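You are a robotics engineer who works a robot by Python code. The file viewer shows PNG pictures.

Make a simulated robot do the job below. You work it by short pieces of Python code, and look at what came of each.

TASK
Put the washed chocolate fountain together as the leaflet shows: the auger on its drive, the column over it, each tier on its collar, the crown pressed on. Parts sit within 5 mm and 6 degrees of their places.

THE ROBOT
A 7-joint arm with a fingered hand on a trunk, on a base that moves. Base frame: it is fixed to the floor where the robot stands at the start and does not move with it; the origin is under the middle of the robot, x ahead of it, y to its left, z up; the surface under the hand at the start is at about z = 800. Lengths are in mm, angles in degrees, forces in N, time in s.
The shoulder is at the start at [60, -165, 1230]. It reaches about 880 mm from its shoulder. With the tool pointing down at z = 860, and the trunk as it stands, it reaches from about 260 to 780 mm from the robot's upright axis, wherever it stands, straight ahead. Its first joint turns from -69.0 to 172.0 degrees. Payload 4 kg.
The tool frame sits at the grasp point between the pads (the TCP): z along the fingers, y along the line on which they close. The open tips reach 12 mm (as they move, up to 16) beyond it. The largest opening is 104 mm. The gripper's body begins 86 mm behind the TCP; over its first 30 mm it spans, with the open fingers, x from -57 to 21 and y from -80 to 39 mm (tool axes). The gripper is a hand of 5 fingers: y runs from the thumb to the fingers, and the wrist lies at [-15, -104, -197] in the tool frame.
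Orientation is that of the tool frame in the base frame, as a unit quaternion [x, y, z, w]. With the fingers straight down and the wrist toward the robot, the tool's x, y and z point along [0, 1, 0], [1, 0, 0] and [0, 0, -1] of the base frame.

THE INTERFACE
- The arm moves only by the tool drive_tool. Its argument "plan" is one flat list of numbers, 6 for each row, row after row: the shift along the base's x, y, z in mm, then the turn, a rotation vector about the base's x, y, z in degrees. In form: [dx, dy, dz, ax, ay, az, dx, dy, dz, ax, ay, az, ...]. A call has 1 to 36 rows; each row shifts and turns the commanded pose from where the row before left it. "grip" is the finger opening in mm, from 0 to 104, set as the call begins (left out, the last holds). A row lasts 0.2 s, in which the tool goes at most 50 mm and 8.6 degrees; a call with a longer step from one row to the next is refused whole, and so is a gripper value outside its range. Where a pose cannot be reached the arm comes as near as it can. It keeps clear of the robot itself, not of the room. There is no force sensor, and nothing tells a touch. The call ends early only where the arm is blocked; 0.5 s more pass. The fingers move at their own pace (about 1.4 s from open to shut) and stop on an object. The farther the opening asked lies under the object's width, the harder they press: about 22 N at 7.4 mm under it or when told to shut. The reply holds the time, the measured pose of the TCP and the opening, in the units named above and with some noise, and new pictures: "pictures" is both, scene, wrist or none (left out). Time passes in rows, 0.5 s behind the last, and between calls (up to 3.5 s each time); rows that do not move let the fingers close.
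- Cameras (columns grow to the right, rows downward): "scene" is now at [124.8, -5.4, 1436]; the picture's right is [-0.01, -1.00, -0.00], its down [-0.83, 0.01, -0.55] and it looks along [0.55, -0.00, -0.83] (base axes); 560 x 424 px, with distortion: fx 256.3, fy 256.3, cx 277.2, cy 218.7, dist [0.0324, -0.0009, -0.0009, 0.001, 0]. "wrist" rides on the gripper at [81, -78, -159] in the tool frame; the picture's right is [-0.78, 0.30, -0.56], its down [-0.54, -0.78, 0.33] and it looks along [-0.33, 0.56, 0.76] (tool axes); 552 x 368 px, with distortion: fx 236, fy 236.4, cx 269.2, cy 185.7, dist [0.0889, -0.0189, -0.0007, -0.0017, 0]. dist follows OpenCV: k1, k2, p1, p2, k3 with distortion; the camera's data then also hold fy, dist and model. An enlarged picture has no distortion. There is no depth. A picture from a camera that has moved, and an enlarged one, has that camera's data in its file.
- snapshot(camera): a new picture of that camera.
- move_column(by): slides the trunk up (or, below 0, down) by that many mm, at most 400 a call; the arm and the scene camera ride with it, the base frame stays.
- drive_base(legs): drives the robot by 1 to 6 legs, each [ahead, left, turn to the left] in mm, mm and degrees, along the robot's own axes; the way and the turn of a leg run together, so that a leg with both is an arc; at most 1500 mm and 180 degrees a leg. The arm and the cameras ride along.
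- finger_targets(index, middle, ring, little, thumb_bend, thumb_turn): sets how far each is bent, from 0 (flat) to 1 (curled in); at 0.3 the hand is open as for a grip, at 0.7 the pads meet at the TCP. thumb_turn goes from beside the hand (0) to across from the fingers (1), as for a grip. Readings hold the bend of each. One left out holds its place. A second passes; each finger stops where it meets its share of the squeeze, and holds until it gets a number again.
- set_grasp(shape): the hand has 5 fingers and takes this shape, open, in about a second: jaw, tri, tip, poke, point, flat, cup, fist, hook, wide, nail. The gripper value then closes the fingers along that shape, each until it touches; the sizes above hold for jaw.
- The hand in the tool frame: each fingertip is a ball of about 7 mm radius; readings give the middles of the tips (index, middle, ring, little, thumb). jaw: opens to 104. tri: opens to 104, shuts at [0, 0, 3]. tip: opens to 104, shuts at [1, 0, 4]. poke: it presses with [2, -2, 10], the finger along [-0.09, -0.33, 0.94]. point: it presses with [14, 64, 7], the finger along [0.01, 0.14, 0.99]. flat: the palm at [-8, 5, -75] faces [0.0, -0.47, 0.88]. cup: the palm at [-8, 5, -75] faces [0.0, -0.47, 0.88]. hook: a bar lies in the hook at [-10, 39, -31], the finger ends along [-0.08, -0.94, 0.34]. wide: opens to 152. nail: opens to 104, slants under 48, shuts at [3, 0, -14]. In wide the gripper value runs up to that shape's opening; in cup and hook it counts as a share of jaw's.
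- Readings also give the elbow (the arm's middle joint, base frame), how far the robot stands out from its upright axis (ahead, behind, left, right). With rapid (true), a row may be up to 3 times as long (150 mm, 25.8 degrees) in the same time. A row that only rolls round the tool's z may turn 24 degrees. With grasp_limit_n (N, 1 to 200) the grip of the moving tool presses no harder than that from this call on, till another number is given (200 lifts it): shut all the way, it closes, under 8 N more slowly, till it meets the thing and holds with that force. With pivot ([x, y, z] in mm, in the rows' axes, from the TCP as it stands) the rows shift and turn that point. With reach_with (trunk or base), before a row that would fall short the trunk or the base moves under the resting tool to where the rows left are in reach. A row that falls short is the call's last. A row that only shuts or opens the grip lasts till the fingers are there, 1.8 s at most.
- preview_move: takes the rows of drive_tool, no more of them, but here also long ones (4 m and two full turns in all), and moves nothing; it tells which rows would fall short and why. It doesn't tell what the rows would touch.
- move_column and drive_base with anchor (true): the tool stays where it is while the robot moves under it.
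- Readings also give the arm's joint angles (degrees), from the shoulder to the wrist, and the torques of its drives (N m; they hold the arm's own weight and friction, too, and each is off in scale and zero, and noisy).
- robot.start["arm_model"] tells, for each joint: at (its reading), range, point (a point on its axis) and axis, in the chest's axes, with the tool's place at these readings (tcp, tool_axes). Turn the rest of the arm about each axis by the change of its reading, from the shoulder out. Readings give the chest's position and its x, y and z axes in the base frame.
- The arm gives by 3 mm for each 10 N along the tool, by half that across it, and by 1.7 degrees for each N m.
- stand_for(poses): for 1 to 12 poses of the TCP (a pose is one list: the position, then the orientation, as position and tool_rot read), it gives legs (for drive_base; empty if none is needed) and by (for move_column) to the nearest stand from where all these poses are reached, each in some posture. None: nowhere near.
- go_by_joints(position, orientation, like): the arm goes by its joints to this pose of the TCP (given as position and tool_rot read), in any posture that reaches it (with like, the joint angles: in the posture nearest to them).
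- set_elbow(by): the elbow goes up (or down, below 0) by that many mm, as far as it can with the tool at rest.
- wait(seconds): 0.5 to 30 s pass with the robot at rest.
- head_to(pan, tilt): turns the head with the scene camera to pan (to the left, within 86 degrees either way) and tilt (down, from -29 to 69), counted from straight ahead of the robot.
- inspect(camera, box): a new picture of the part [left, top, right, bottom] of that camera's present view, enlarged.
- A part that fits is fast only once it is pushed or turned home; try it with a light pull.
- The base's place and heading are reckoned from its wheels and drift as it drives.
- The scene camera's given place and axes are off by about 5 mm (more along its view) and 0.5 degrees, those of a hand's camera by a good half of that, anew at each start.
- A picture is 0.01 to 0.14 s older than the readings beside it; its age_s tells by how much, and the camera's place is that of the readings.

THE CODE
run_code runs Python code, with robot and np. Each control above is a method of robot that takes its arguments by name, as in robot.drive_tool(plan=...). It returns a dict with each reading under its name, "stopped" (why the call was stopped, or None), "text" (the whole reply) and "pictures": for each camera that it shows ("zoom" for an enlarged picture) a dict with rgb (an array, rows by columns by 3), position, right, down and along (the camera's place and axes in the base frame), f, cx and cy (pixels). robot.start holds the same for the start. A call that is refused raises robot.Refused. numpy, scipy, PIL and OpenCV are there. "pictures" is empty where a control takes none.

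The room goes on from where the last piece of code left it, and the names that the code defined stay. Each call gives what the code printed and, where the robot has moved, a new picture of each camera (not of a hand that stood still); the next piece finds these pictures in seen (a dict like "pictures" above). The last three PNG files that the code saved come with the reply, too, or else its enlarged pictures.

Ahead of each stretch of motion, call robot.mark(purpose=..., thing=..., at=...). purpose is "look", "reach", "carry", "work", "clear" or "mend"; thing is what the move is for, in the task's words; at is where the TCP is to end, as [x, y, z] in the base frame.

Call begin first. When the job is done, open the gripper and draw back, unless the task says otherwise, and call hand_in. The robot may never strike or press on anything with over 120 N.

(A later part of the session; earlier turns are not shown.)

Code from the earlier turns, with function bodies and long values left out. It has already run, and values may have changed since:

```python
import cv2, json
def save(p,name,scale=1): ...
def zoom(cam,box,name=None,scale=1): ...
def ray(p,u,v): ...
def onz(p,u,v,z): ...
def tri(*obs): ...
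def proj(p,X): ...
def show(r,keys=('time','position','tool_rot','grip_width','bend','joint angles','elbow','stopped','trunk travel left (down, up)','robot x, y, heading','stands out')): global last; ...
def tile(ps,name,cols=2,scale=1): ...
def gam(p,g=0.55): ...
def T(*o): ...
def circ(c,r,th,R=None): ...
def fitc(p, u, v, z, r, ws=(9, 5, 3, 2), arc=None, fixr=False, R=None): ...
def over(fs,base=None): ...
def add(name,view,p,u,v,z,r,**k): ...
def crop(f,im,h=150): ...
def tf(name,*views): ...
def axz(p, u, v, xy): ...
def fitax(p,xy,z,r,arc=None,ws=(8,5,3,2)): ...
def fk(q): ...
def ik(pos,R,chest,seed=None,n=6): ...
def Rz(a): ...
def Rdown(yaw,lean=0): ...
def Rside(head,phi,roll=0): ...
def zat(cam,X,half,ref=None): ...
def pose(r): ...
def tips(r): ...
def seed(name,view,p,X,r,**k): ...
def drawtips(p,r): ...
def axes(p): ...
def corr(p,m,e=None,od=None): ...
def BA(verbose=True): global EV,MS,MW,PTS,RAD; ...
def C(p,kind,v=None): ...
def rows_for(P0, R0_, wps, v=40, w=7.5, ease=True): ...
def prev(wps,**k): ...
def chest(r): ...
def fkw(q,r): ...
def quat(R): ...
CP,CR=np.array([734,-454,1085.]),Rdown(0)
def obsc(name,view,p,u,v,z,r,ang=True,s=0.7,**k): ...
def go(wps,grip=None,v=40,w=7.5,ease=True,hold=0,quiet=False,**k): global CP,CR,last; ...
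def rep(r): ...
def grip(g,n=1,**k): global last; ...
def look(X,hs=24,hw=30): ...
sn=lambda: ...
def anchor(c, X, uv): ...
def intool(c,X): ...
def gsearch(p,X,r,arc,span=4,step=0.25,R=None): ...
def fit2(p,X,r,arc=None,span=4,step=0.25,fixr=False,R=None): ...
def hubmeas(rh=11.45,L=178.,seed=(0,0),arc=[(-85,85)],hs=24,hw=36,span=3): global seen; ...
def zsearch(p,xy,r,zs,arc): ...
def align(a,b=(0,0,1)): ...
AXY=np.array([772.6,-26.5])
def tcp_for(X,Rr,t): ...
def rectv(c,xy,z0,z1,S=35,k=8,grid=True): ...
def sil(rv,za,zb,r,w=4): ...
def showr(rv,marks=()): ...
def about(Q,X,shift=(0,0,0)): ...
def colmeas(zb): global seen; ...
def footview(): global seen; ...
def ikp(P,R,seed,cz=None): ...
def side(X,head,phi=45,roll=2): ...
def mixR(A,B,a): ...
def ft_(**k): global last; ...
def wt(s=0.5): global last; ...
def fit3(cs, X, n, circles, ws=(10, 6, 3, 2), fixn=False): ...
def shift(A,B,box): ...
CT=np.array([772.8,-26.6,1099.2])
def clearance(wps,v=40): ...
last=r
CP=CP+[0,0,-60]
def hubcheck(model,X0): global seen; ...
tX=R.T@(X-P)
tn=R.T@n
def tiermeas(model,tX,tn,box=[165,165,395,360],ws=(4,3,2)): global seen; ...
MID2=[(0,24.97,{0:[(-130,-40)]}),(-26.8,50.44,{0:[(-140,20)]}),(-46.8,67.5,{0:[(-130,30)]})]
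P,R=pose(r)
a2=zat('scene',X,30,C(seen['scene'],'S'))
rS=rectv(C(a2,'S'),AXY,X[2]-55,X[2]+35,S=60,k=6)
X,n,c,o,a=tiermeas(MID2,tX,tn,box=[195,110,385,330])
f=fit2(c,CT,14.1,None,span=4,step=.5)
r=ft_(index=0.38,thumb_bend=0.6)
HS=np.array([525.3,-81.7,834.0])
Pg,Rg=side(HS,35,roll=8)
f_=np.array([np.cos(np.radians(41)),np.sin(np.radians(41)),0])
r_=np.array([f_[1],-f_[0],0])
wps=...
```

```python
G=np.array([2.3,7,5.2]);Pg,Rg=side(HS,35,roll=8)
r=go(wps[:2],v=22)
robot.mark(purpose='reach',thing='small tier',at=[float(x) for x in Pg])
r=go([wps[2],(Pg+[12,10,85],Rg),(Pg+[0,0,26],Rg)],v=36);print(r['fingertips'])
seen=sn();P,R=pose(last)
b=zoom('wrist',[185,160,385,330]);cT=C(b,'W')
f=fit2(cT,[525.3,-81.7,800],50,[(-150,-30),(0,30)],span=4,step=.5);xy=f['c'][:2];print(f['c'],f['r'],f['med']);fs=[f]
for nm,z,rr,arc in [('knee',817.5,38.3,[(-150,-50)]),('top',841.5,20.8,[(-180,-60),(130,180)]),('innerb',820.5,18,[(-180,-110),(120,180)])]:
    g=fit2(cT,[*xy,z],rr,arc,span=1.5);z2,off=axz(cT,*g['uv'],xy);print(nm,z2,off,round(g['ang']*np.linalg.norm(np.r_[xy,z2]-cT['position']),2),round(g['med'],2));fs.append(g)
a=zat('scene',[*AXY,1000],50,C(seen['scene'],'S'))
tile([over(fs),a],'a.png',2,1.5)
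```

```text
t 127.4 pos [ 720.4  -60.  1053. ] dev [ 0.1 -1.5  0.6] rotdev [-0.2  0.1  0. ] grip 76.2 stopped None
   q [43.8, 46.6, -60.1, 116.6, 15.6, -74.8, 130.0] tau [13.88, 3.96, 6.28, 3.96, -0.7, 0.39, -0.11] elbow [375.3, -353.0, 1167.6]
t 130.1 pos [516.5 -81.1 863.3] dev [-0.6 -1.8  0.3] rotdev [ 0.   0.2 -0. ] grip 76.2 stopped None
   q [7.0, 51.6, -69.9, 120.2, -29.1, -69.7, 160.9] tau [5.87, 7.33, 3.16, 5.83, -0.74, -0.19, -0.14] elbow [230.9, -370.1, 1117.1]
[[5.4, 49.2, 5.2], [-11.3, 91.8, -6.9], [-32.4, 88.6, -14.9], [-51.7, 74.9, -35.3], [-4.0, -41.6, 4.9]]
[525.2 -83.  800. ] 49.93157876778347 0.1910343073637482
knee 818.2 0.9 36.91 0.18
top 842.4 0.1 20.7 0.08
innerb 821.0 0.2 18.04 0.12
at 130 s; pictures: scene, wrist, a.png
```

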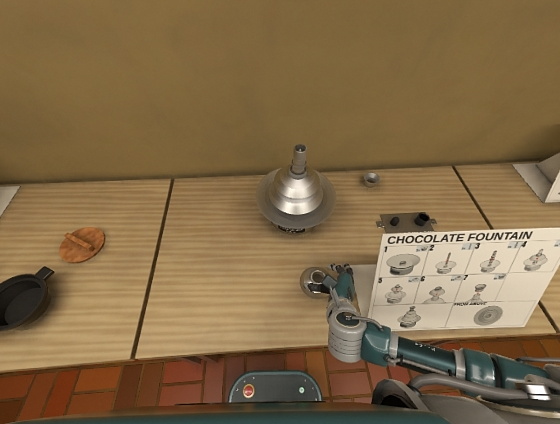

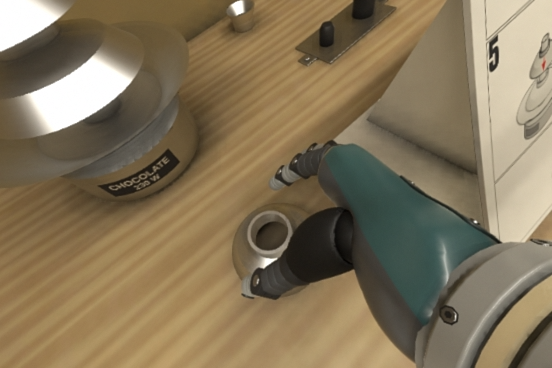

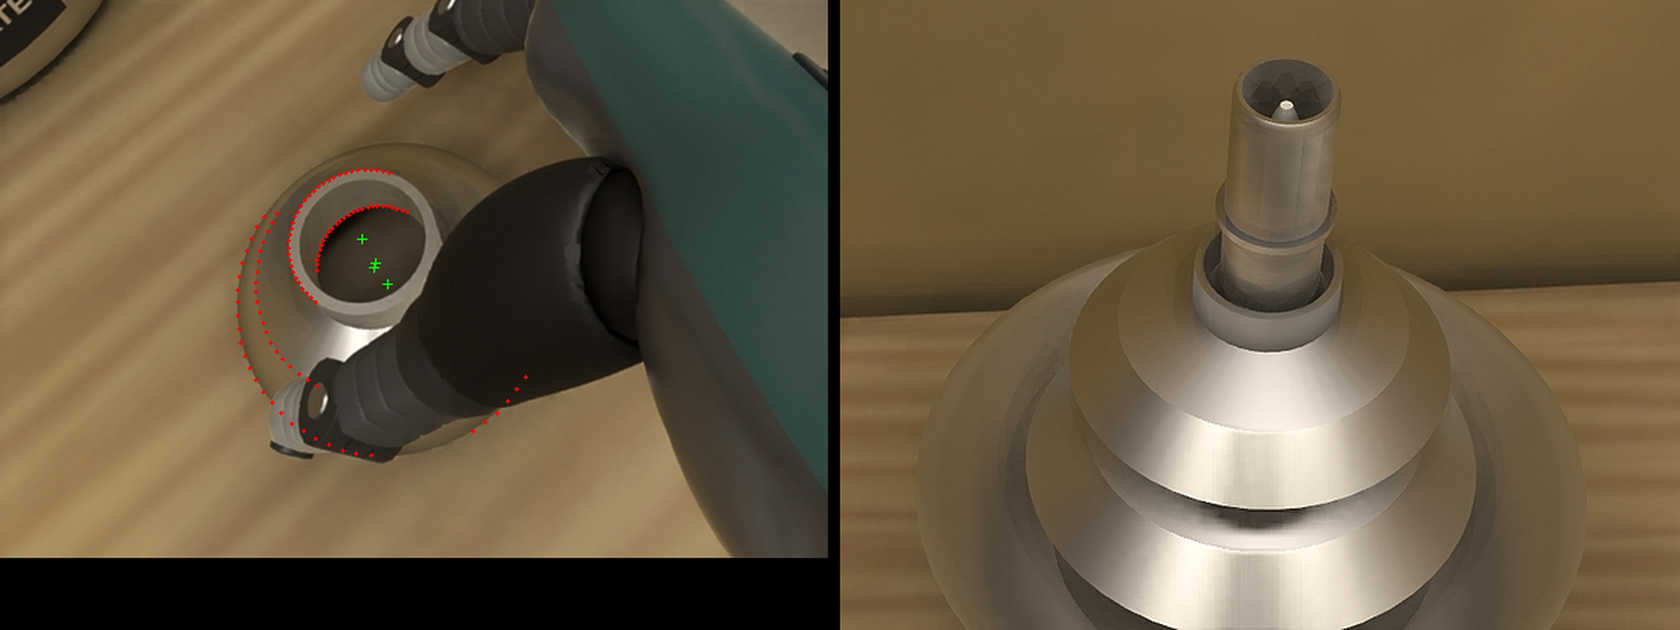

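```python
SM=[(0,20.7,{0:[(-180,-50),(130,180)]}),(-21.2,18.04,{0:[(-180,-100),(120,180)]}),(-24.5,38.2,{0:[(-150,-50)]}),(-42.2,49.9,{0:[(-150,-30)]})]
r=go([(Pg+[0.2,0.4,-0.3],Rg)],v=9)
r=ft_(index=0.465,thumb_bend=0.68)
def hubcheck(model,X0,span=4):
    global seen
    seen=sn();P,R=pose(last);b=zoom('wrist',[195,160,365,310]);cW=C(b,'W')
    h,rr,arc=model[-1];f=fit2(cW,np.array(X0)+[0,0,h],rr,arc[0],span=span,step=.5,fixr=True)
    X,n,med,o=fit3([cW],f['c']-[0,0,h],[0,0,1],model,fixn=True,ws=(3,2,2));print('hub top',X,'med %.2f'%med,'in tool',R.T@(X-P))
    T=tips(last)[[0,4]];d=T-X;u=(T[0]-T[1])[:2];u/=np.linalg.norm(u)
    print('tips z',T[:,2],'radial',np.linalg.norm(d[:,:2],axis=1),'pinch line ahead of centre',round(float(d[0,:2]@[-u[1],u[0]]),1))
    im=o[0];tile([im],'a.png',1,1.7);return X
X=hubcheck(SM,[525.2,-82.5,842])
```

```text
t 131.6 pos [517.9 -78.3 837.8] dev [0.6 0.6 1.1] rotdev [-0.1  0.2 -0.1] grip 76.2 stopped None
   q [-1.1, 47.4, -60.9, 115.2, -32.2, -64.1, 157.4] tau [4.44, 6.9, 2.82, 6.47, -0.92, -0.14, -0.04] elbow [200.0, -354.5, 1094.1]
133.4 [6.6, 39.1, 5.0] [-2.6, -27.5, 6.7] [0.45, 0.1, 0.08, 0.0, 0.32, 1.0] 52.3
hub top [525.8 -83.5 842.5] med 0.14 in tool [ 6.4  8.  -1.9]
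tips z [833.4 835.1] radial [30.5 36.9] pinch line ahead of centre 2.6
at 133 s; pictures: scene, wrist, a.png
```

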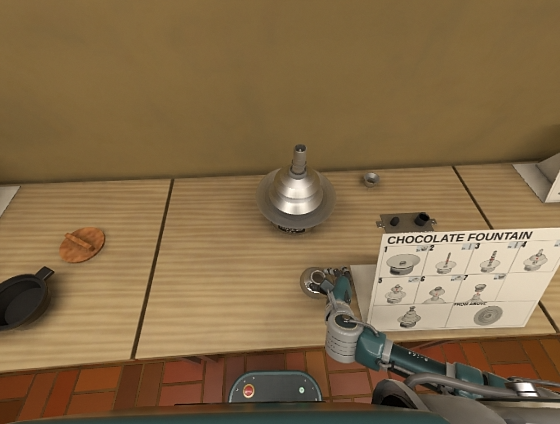

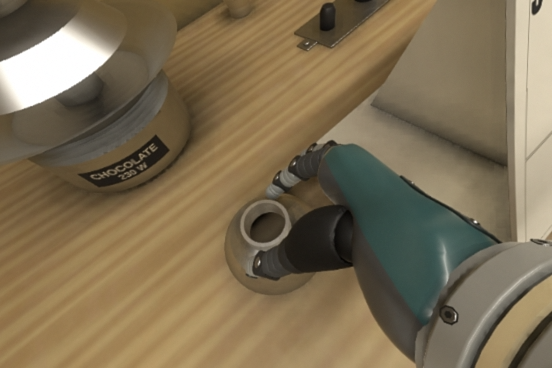

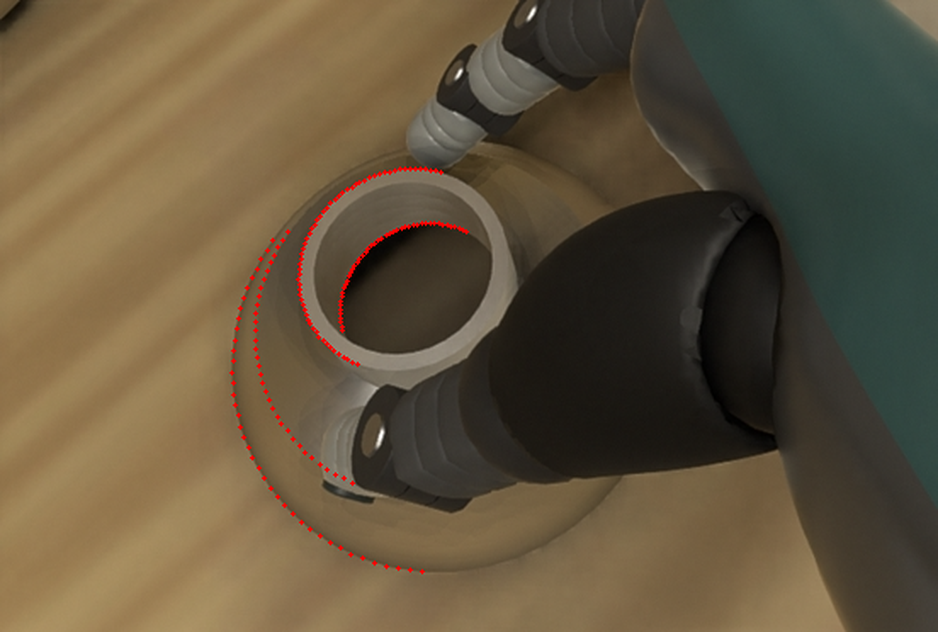

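```python
fh=np.array([np.cos(np.radians(35)),np.sin(np.radians(35)),0])
r=go([(CP-1.8*fh+[0,-0.5,0],CR)],v=3)
r=ft_(index=0.5,thumb_bend=0.71)
r=ft_(index=0.58,thumb_bend=0.8)
X=hubcheck(SM,X+[1,-2,0],span=5)
```

```text
t 133.9 pos [515.1 -81.3 837.9] dev [-0.8 -0.9  1.2] rotdev [-0.1  0.2 -0.1] grip 52.3 stopped None
   q [-1.3, 47.6, -60.8, 115.3, -32.4, -64.0, 157.7] tau [3.93, 6.71, 2.79, 6.51, -0.89, 0.03, -0.05] elbow [200.7, -358.1, 1096.6]
135.2 [5.9, 33.0, 4.3] [-2.7, -29.0, 5.3] [0.5, 0.1, 0.08, 0.0, 0.32, 1.0] 47.8
136.2 [7.2, 28.6, 4.2] [-2.5, -22.0, 6.2] [0.53, 0.1, 0.08, 0.0, 0.78, 1.0] 36.6
hub top [524.5 -80.2 841.3] med 0.18 in tool [8.7 3.9 3.2]
tips z [836.1 835. ] radial [24.2 27.7] pinch line ahead of centre -2.9
at 136 s; pictures: scene, wrist, a.png
```

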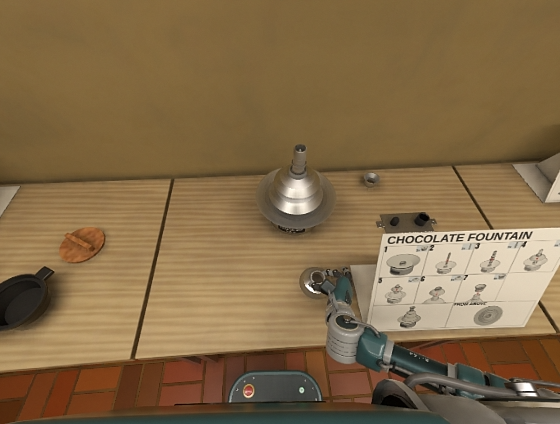

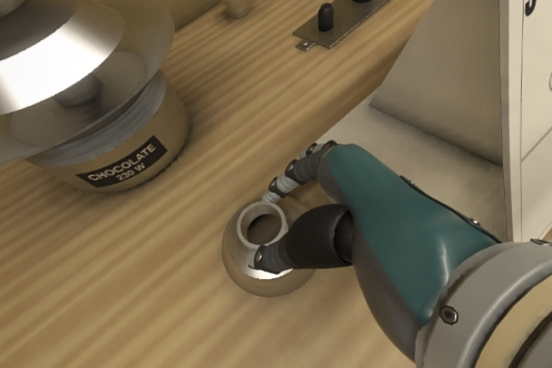

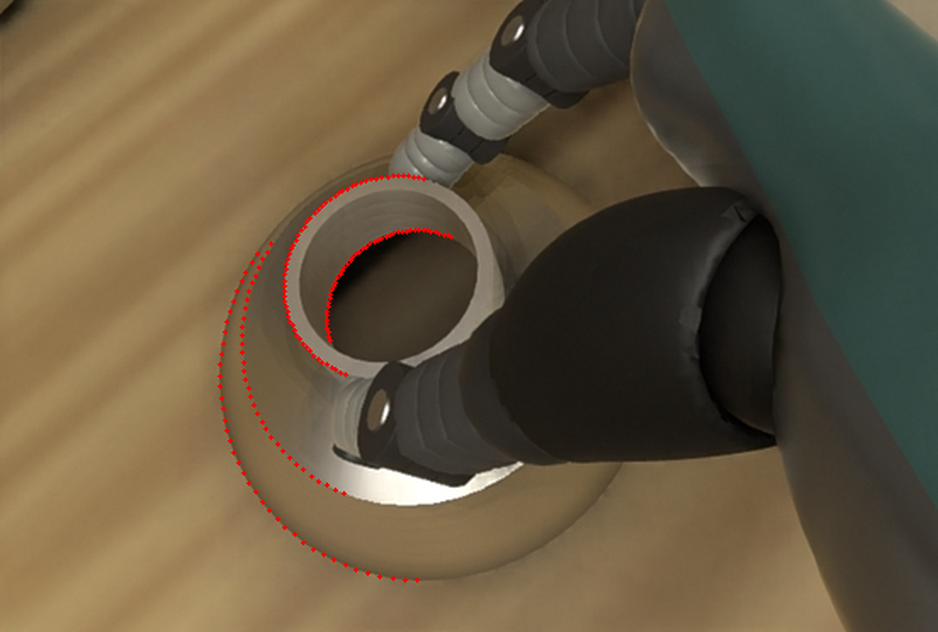

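```python
P,R=pose(last);tX=R.T@(X-P);tn=R.T@np.array([0,0,1.])
robot.mark(purpose='carry',thing='small tier',at=[764,-22,1068])
r=go([(CP+[0,0,14],CR),(CP+[10,18,75],Rz(6)@CR)],v=16);print(r['fingertips'],r['bend'])
SM=[(0,20.7,{0:[(-180,-50),(130,180)]}),(-21.2,18.04,{0:[(-180,-100),(120,180)]}),(-24.5,37.9,{0:[(-150,-50),(-25,10)]}),(-42.2,49.9,{0:[(-150,25)]})]
X,n,c,o,a=tiermeas(SM,tX,tn,box=[195,160,365,310],ws=(4,3,2,2))
for k in (0,4):
    d=tips(last)[k]-X;print('tip: height',round(d@n,1),'radial',round(np.linalg.norm(d-n*(d@n)),1))
tile([o],'a.png',1,1.7)
```

```text
t 138.0 pos [524.6 -63.  914.3] dev [-1.3 -0.6  2.6] rotdev [ 0.1 -0.1 -0.1] grip 36.8 stopped None
   q [3.0, 52.5, -59.7, 128.1, -23.4, -67.5, 147.6] tau [5.21, 6.99, 3.52, 6.76, -1.06, 0.23, -0.01] elbow [218.0, -375.9, 1120.3]
[[5.9, 28.8, 5.0], [-11.3, 91.8, -6.9], [-32.4, 88.6, -14.9], [-51.7, 74.9, -35.3], [-2.5, -22.0, 6.2]] [0.53, 0.1, 0.08, 0.0, 0.32, 1.0]
hub top [534.3 -62.2 917.1] in tool [8.1 5.3 3. ] tilt [ 0.5 -0.2] med 0.22
tip: height -6.0 radial 22.9
tip: height -6.1 radial 28.8
at 138 s; pictures: scene, wrist, a.png
```

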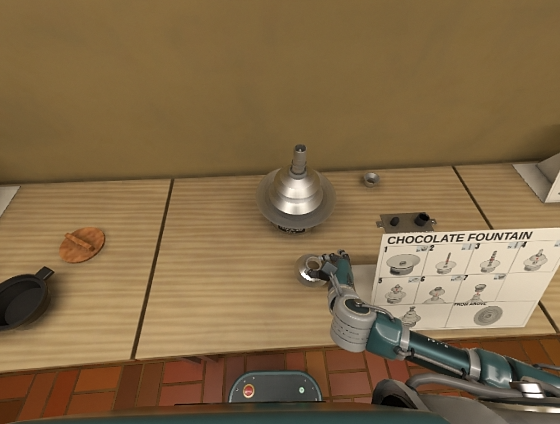

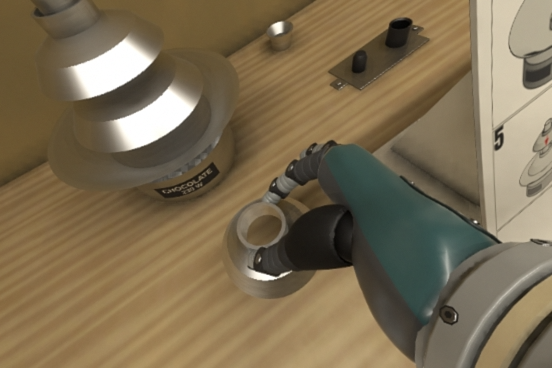

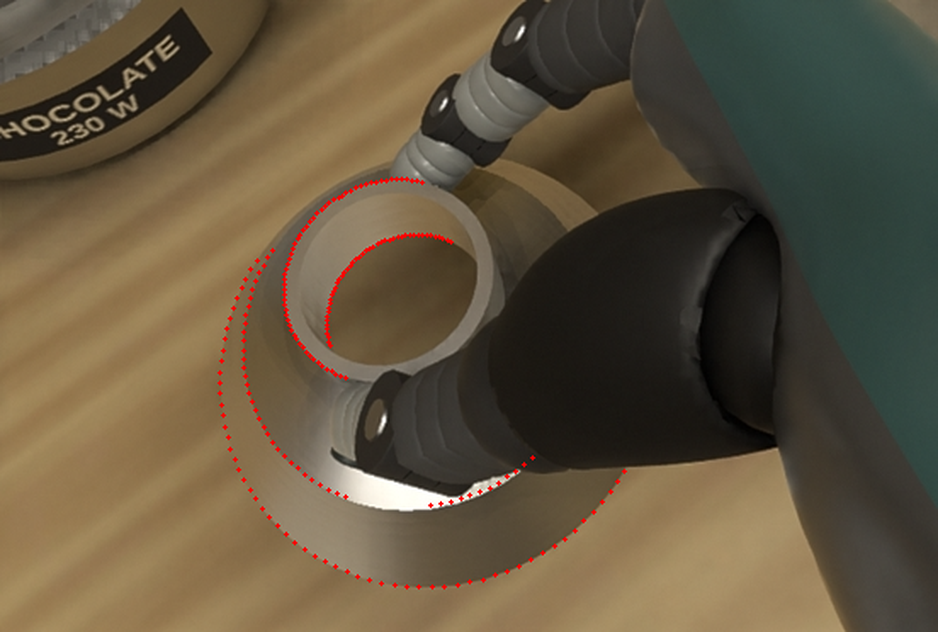

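```python
P,R=pose(last);tX=R.T@(X-P);tn=R.T@n
Rl=align(CR@tn)@CR;Rf=Rz(17)@Rl
wps=[(tcp_for([570,-35,1030],Rl,tX),Rl),(tcp_for([650,-26,1135],mixR(Rl,Rf,.5),tX),mixR(Rl,Rf,.5)),(tcp_for([715,-26,1160],Rf,tX),Rf),(tcp_for([*CT[:2],1157],Rf,tX),Rf),(tcp_for([*CT[:2],1127],Rf,tX),Rf)]
prev(wps+[(tcp_for([*CT[:2],1070],Rf,tX),Rf)])
r=go(wps,v=34);print(r['fingertips'],r['bend'])
def smallmeas():
    X,n,c,o,a=tiermeas(SM,tX,tn,box=[205,170,345,300],ws=(5,3,2,2))
    f=fit2(c,CT,14.1,[(-180,-70),(120,180)],span=4,step=.25,fixr=True);print('col top',f['c'],f['r'],f['med'],'offset',(X-n*((X[2]-CT[2])/n[2])-f['c']))
    a2=zat('scene',X-[0,0,35],36,C(seen['scene'],'S'));rS=rectv(C(a2,'S'),AXY,X[2]-120,X[2]+25,S=60,k=5)
    tile([cv2.resize(over([f],o),None,fx=1.7,fy=1.7),showr(rS,(16.9,20.7,49.9))],'a.png',2,1)
    return X,n,c,f,C(a2,'S')
X,n,c,f,cS=smallmeas()
```

```text
14 every row is in reach
fingertips at the last pose, as now bent (base frame): [[792.0, -40.0, 1065.0], [834.0, -90.0, 1054.0], [819.0, -105.0, 1045.0], [792.0, -122.0, 1046.0], [746.0, -17.0, 1066.0]]
t 142.0 pos [ 765.5  -30.4 1125. ] dev [ 1.7 -0.2  0.9] rotdev [-0.   0.1 -0.2] grip 36.6 stopped None
   q [45.9, 40.8, -44.6, 108.8, 33.9, -68.2, 100.7] tau [15.93, 4.19, 6.93, 4.35, -0.65, 0.85, 0.03] elbow [397.3, -326.2, 1161.1]
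[[6.6, 27.8, 5.0], [-11.3, 91.8, -6.9], [-32.4, 88.6, -14.9], [-51.7, 74.9, -35.3], [-2.5, -22.0, 6.2]] [0.53, 0.1, 0.08, 0.0, 0.32, 1.0]
hub top [ 774.2  -28.  1127.9] in tool [7.3 5.6 2.1] tilt [ 4.6 -1.5] med 0.41
col top [ 774.5  -25.4 1099.2] 14.10070553851737 0.4921859450521017 offset [-2.6 -1.8  0. ]
at 142 s; pictures: scene, wrist, a.png
```

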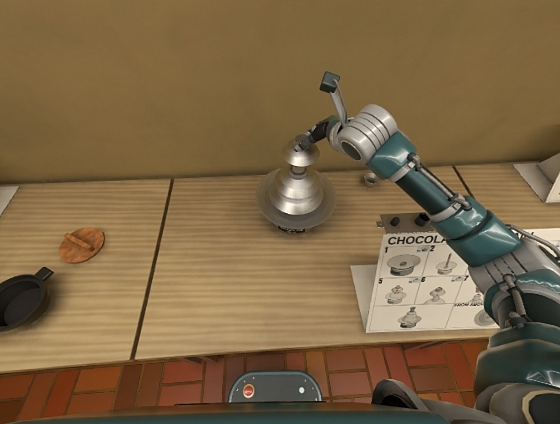

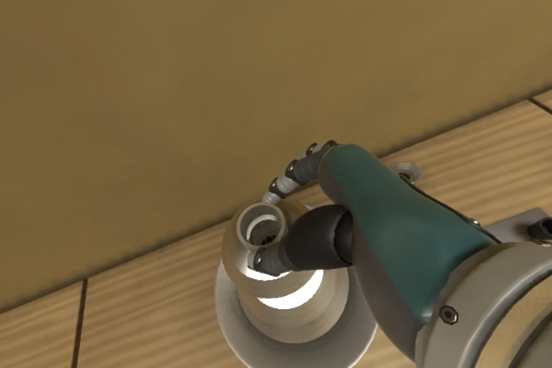

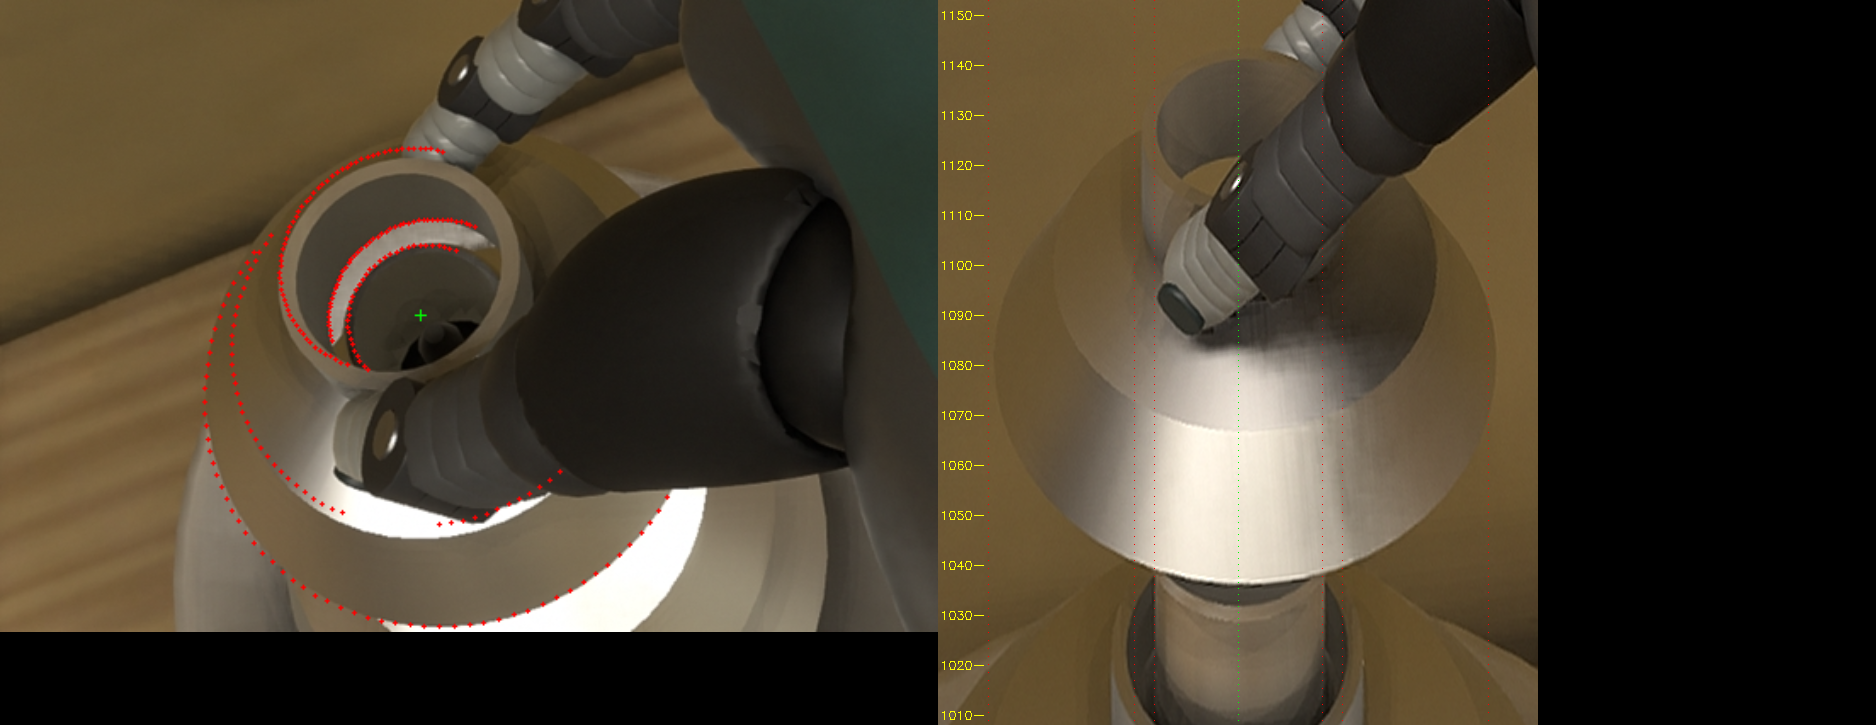

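```python
SM2=[(0,20.7,{0:[(-180,-50),(110,180)]}),(0,18.04,{0:[(-180,-40),(60,180)],1:[(-180,-80)]}),(-21.2,18.04,{0:[(-180,-100),(130,180)]}),(-24.5,37.9,{0:[(-150,-5)],1:[(-90,80)]}),(-42.2,49.9,{0:[(-150,25)],1:[(-110,110)]})]
def smallfit(c,cS,seedX):
    # tie both cameras to the column first
    fw=fit2(c,CT,14.1,[(-180,-80),(130,180)],span=3,step=.25,fixr=True)
    fsn=fit2(cS,[*AXY,1024],22.3,[(-100,100)],span=3,step=.25,fixr=True)
    print('col top W',fw['c'],round(fw['med'],2),'mid hub S',fsn['c'],round(fsn['med'],2))
    g=fit2(c,seedX,18.04,[(-180,-40),(60,180)],span=4,step=.25,fixr=True);print('seed',g['c'],g['med'])
    X,n,med,o=fit3([c,cS],g['c'],[0,0,1],SM2,ws=(6,4,3,2,2));print('hub top',X,'tilt',np.degrees(n[:2]),'med %.2f'%med)
    Xb=X-n*21.2;print('hub bottom',Xb,'vs column',Xb-fw['c'])
    tile([over([fw],o[0]),over([fsn],o[1])],'a.png',2,1.6);return X,n,fw
X,n,fw=smallfit(c,cS,[774,-27.5,1127.5])
```

```text
col top W [ 774.1  -24.9 1099.2] 0.46 mid hub S [ 773.   -26.3 1024. ] 0.16
seed [ 771.8  -27.  1127.5] 0.12396104749156607
hub top [ 770.4  -27.3 1128.7] tilt [-1.5 -0.1] med 0.47
hub bottom [ 771.   -27.3 1107.5] vs column [-3.2 -2.4  8.3]
at 142 s; pictures: a.png
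```

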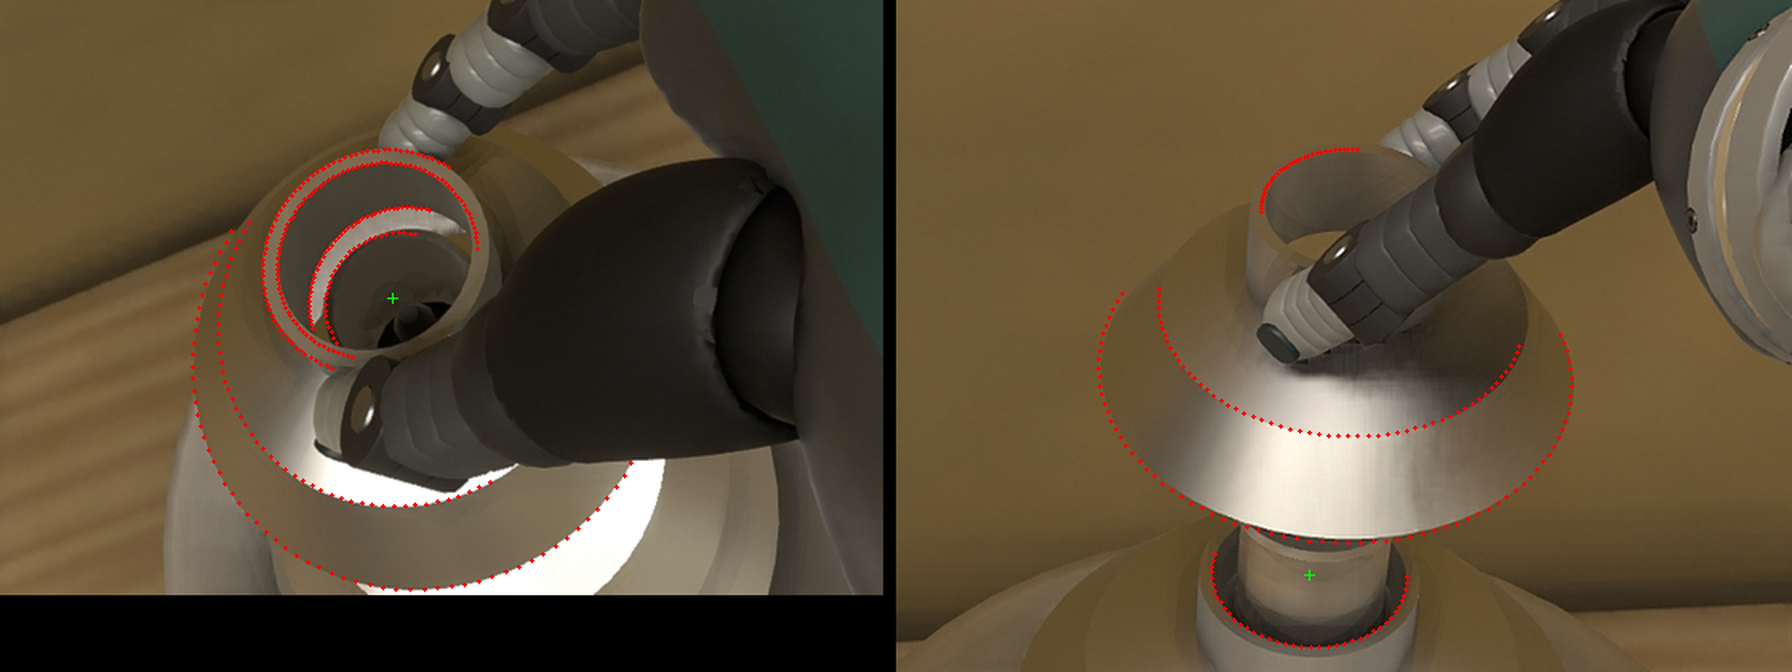

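```python
g=fit2(c,CT,15.8,[(-180,-80),(130,180)],span=3,step=.25,fixr=True);print(g['c'],g['med'])
r=go([about(align(n),X-n*21,[1.2,1.1,-6])],v=3,w=1)
seen=sn();P,R=pose(last)
b=zoom('wrist',[205,170,345,300]);c=C(b,'W');cS=C(zat('scene',X-[0,0,41],36,C(seen['scene'],'S')),'S')
X,n,fw=smallfit(c,cS,X+[1.7,1.1,-6])
g=fit2(c,CT,15.8,[(-180,-80),(130,180)],span=3,step=.25,fixr=True);print('outer',g['c'],g['med'])
bz=zoom('wrist',[230,195,300,255]);tile([gam(bz,0.7)],'b.png',1,2)
```

```text
[ 772.7  -26.2 1099.2] 0.21030566103880863
t 143.1 pos [ 764.4  -29.8 1119.9] dev [-1.  -0.7  1.6] rotdev [ 0.3  0.1 -0.3] grip 36.6 stopped None
   q [46.0, 40.4, -44.8, 107.9, 34.9, -68.6, 100.3] tau [16.56, 3.44, 6.79, 4.04, -0.48, 0.91, -0.06] elbow [396.4, -329.1, 1164.1]
col top W [ 775.5  -24.9 1099.2] 0.37 mid hub S [ 772.9  -26.4 1024. ] 0.14
seed [ 773.5  -27.  1122.7] 0.13497745186016344
hub top [ 772.9  -27.  1122.7] tilt [ 0.7 -0.2] med 0.68
hub bottom [ 772.7  -27.  1101.5] vs column [-2.9 -2.1  2.3]
outer [ 774.3  -26.4 1099.2] 0.2025698870007703
at 143 s; pictures: scene, wrist, a.png, b.png
```

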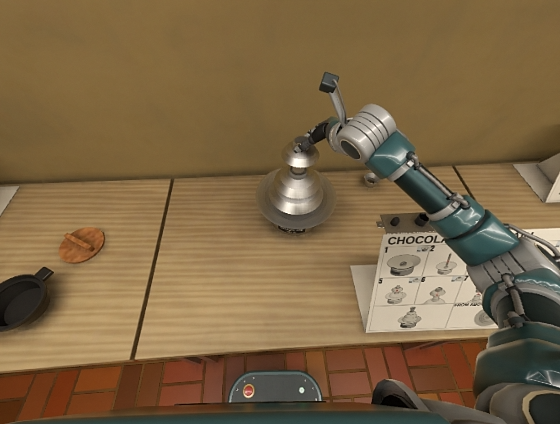

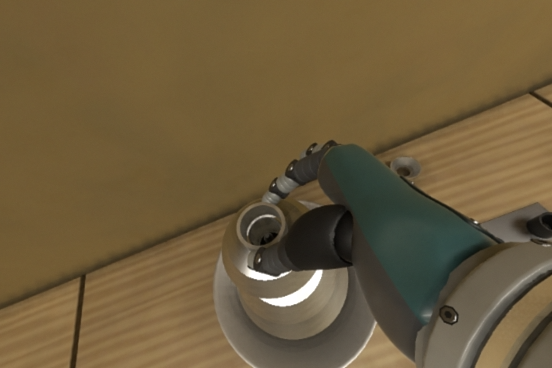

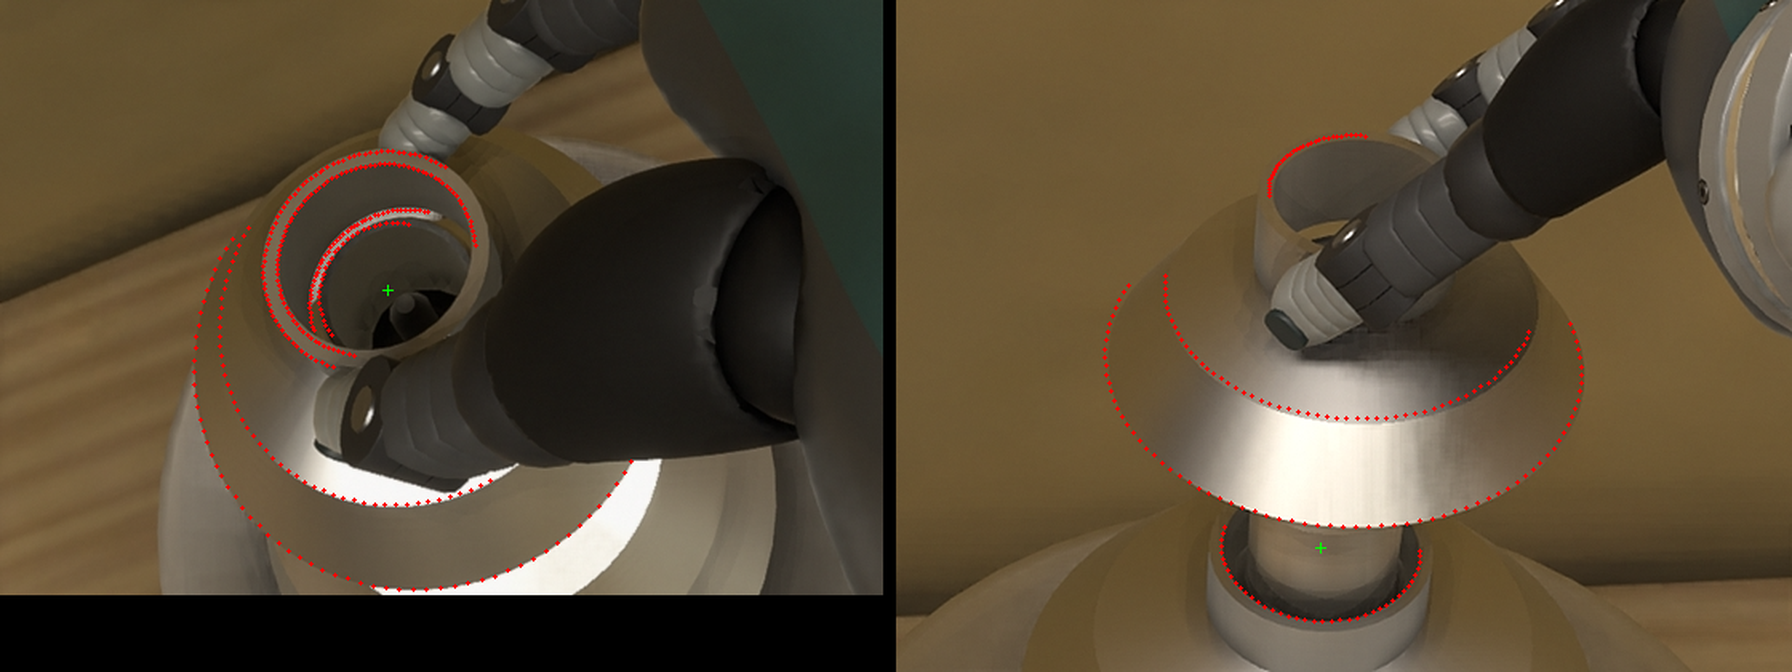

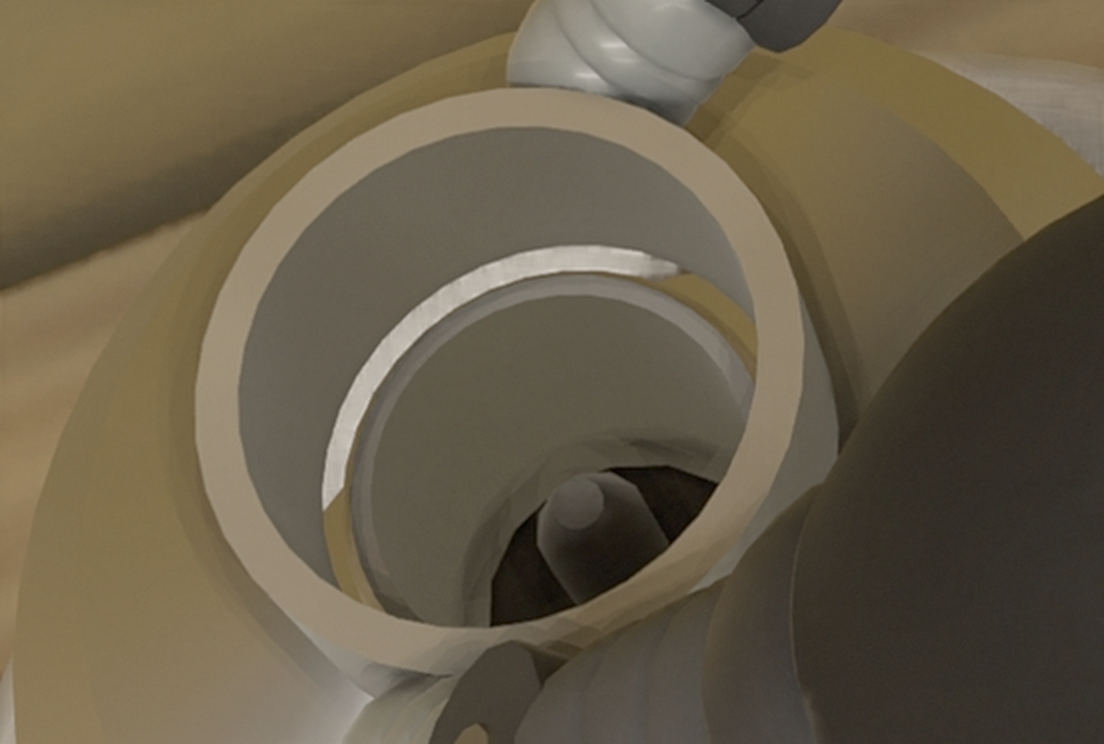

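```python
cz=C(bz,'W')
h=fit2(cz,[773.5,-27,1101.5],18.04,[(-180,-90),(140,180)],span=2.5,step=.2,fixr=True)
k=fitc(cz,*proj(cz,[774,-26.4,1099.2])[0],1099.2,14.1,ws=(5,3,2),arc=[(-180,-80),(110,180)],fixr=True)
t_=fitc(cz,*proj(cz,[773.5,-27,1122.7])[0],1122.7,18.04,ws=(8,4,2),arc=[(-180,-40),(60,180)])
print(h['c'],h['med'],k['c'],k['med'],t_['c'],t_['r'],'offset',h['c']-k['c'])
rS=rectv(cS,AXY,1000,1140,S=60,k=6);print(sil(rS,1076,1084,49.9,4),sil(rS,1028,1032,16.9,3))
tile([over([h,k,t_],gam(bz,.7))],'a.png',1,2)
```

```text
[ 773.   -27.  1101.5] 0.17373733583004183 [ 774.1  -26.5 1099.2] 0.15611526333803027 [ 773.4  -27.  1122.7] 17.66500716567466 offset [-1.1 -0.5  2.3]
(np.float64(1.17), np.float64(49.93)) (np.float64(0.33), np.float64(17.1))
at 143 s; pictures: a.png
```

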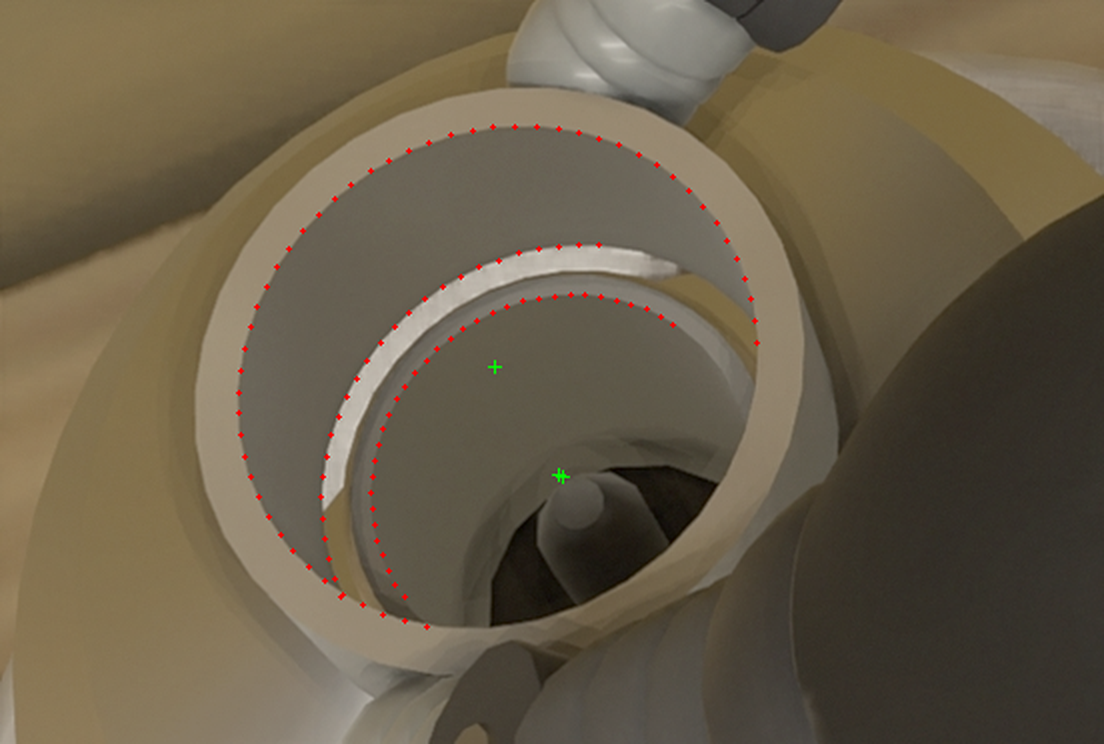

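```python
r=go([(CP+[0.7,0.6,-1.5],CR),(CP+[0.7,0.6,-14],CR)],v=2.5);print(r['fingertips'])
seen=sn();bz=zoom('wrist',[220,185,320,270]);a=zat('scene',[*AXY,1080],36,C(seen['scene'],'S'))
tile([gam(bz,.7),a],'a.png',2,1.6)
```

```text
t 145.1 pos [ 766.5  -30.1 1105.3] dev [ 0.4 -1.6  1. ] rotdev [ 0.3  0.1 -0.3] grip 36.6 stopped None
   q [44.6, 40.1, -45.1, 107.1, 33.6, -66.9, 100.3] tau [15.91, 3.53, 6.89, 3.97, -0.53, 1.0, -0.02] elbow [395.5, -325.5, 1157.7]
[[6.6, 27.8, 5.0], [-11.3, 91.8, -6.9], [-32.4, 88.6, -14.9], [-51.7, 74.9, -35.3], [-2.5, -22.0, 6.2]]
at 145 s; pictures: scene, wrist, a.png
```

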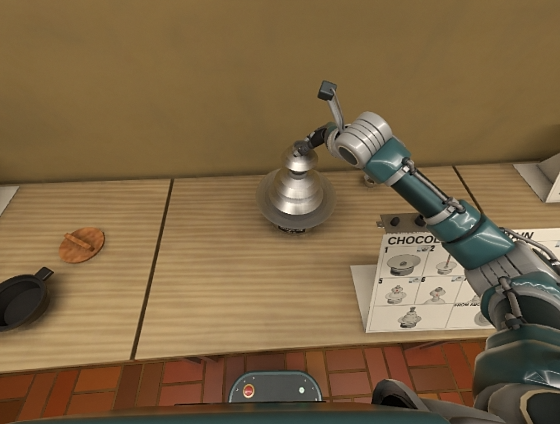

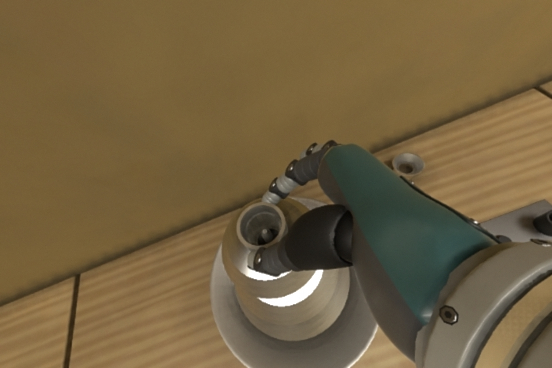

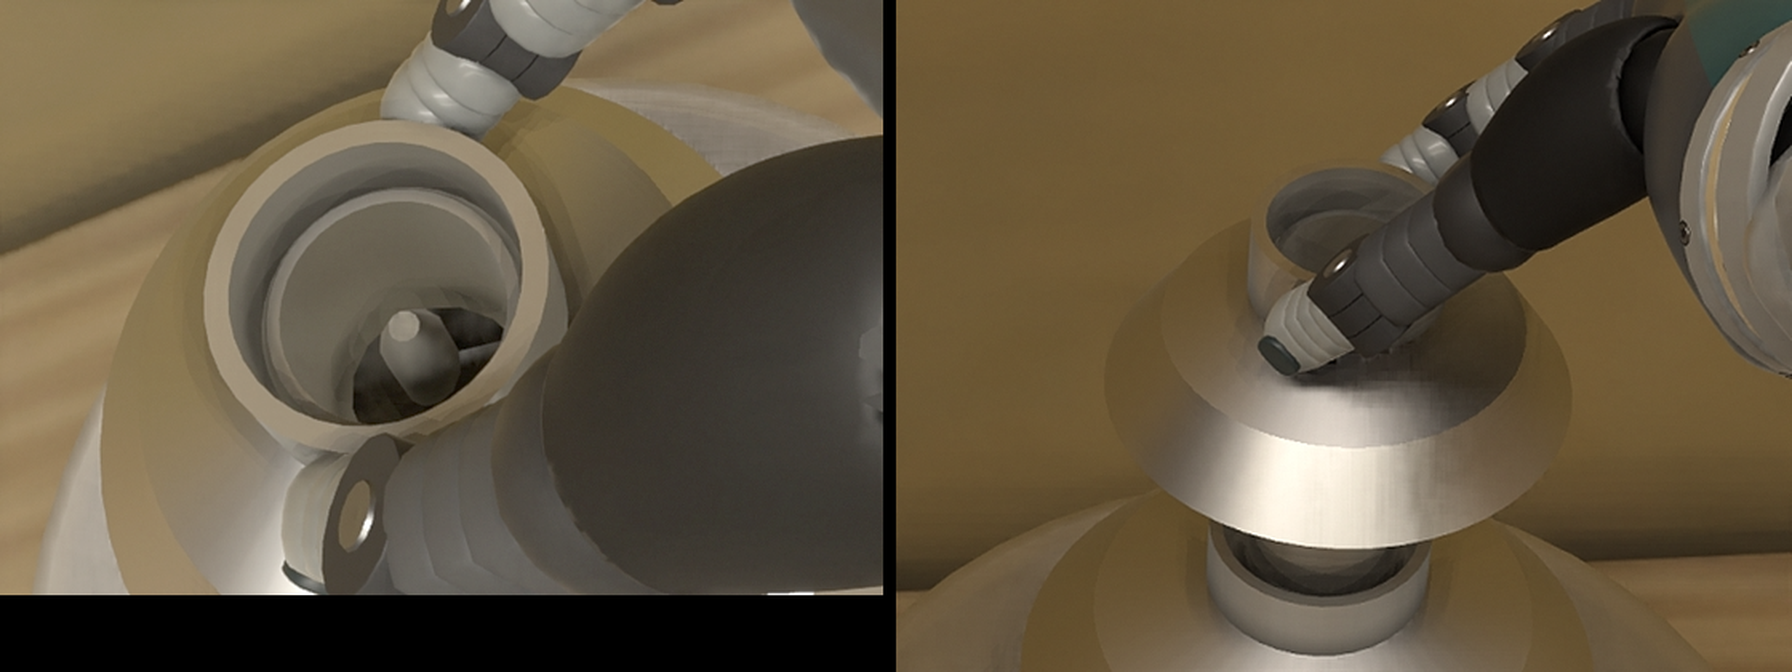

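```python
r=go([(CP+[0,0.2,-28],CR)],v=6)
P,R=pose(r)
if P[2]-CP[2]<3: r=go([(CP+[0,0,-9.5],CR)],v=3)
seen=sn();b=zoom('wrist',[195,170,355,310]);c=C(b,'W');cS=C(zat('scene',[*AXY,1050],40,C(seen['scene'],'S')),'S')
SM3=[(-24.5,37.9,{0:[(-140,-5)],1:[(-90,80)]}),(-42.2,49.9,{0:[(-140,25)],1:[(-100,100)]})]
X,n,med,o=fit3([cS,cS],[*AXY,1073],[0,0,1],[(-24.5,37.9,{0:[(-90,70)]}),(-42.2,49.9,{0:[(-100,90)]})],ws=(8,5,3,2));print('scene fit',X,np.degrees(n[:2]),med)
tile([b,o[0]],'a.png',2,1.6)
```

```text
t 146.9 pos [ 767.2  -29.5 1077.9] dev [ 1.1 -1.2  1.6] rotdev [ 0.1 -0.  -0.3] grip 36.6 stopped None
   q [41.8, 39.6, -45.6, 105.5, 31.1, -63.7, 100.3] tau [16.48, 3.57, 6.79, 4.54, -0.59, 1.01, -0.11] elbow [388.5, -324.0, 1145.0]
t 148.3 pos [ 765.5  -29.5 1067.2] dev [-0.6 -1.2  0.4] rotdev [ 0.1 -0.  -0.3] grip 36.6 stopped None
   q [40.8, 39.4, -45.8, 105.0, 30.2, -62.6, 100.4] tau [15.25, 3.74, 6.02, 4.65, -0.52, 0.88, 0.0] elbow [385.4, -323.3, 1142.0]
scene fit [ 774.   -25.8 1070.4] [-1.2  0.4] 0.31062228512857354
at 148 s; pictures: scene, wrist, a.png
```

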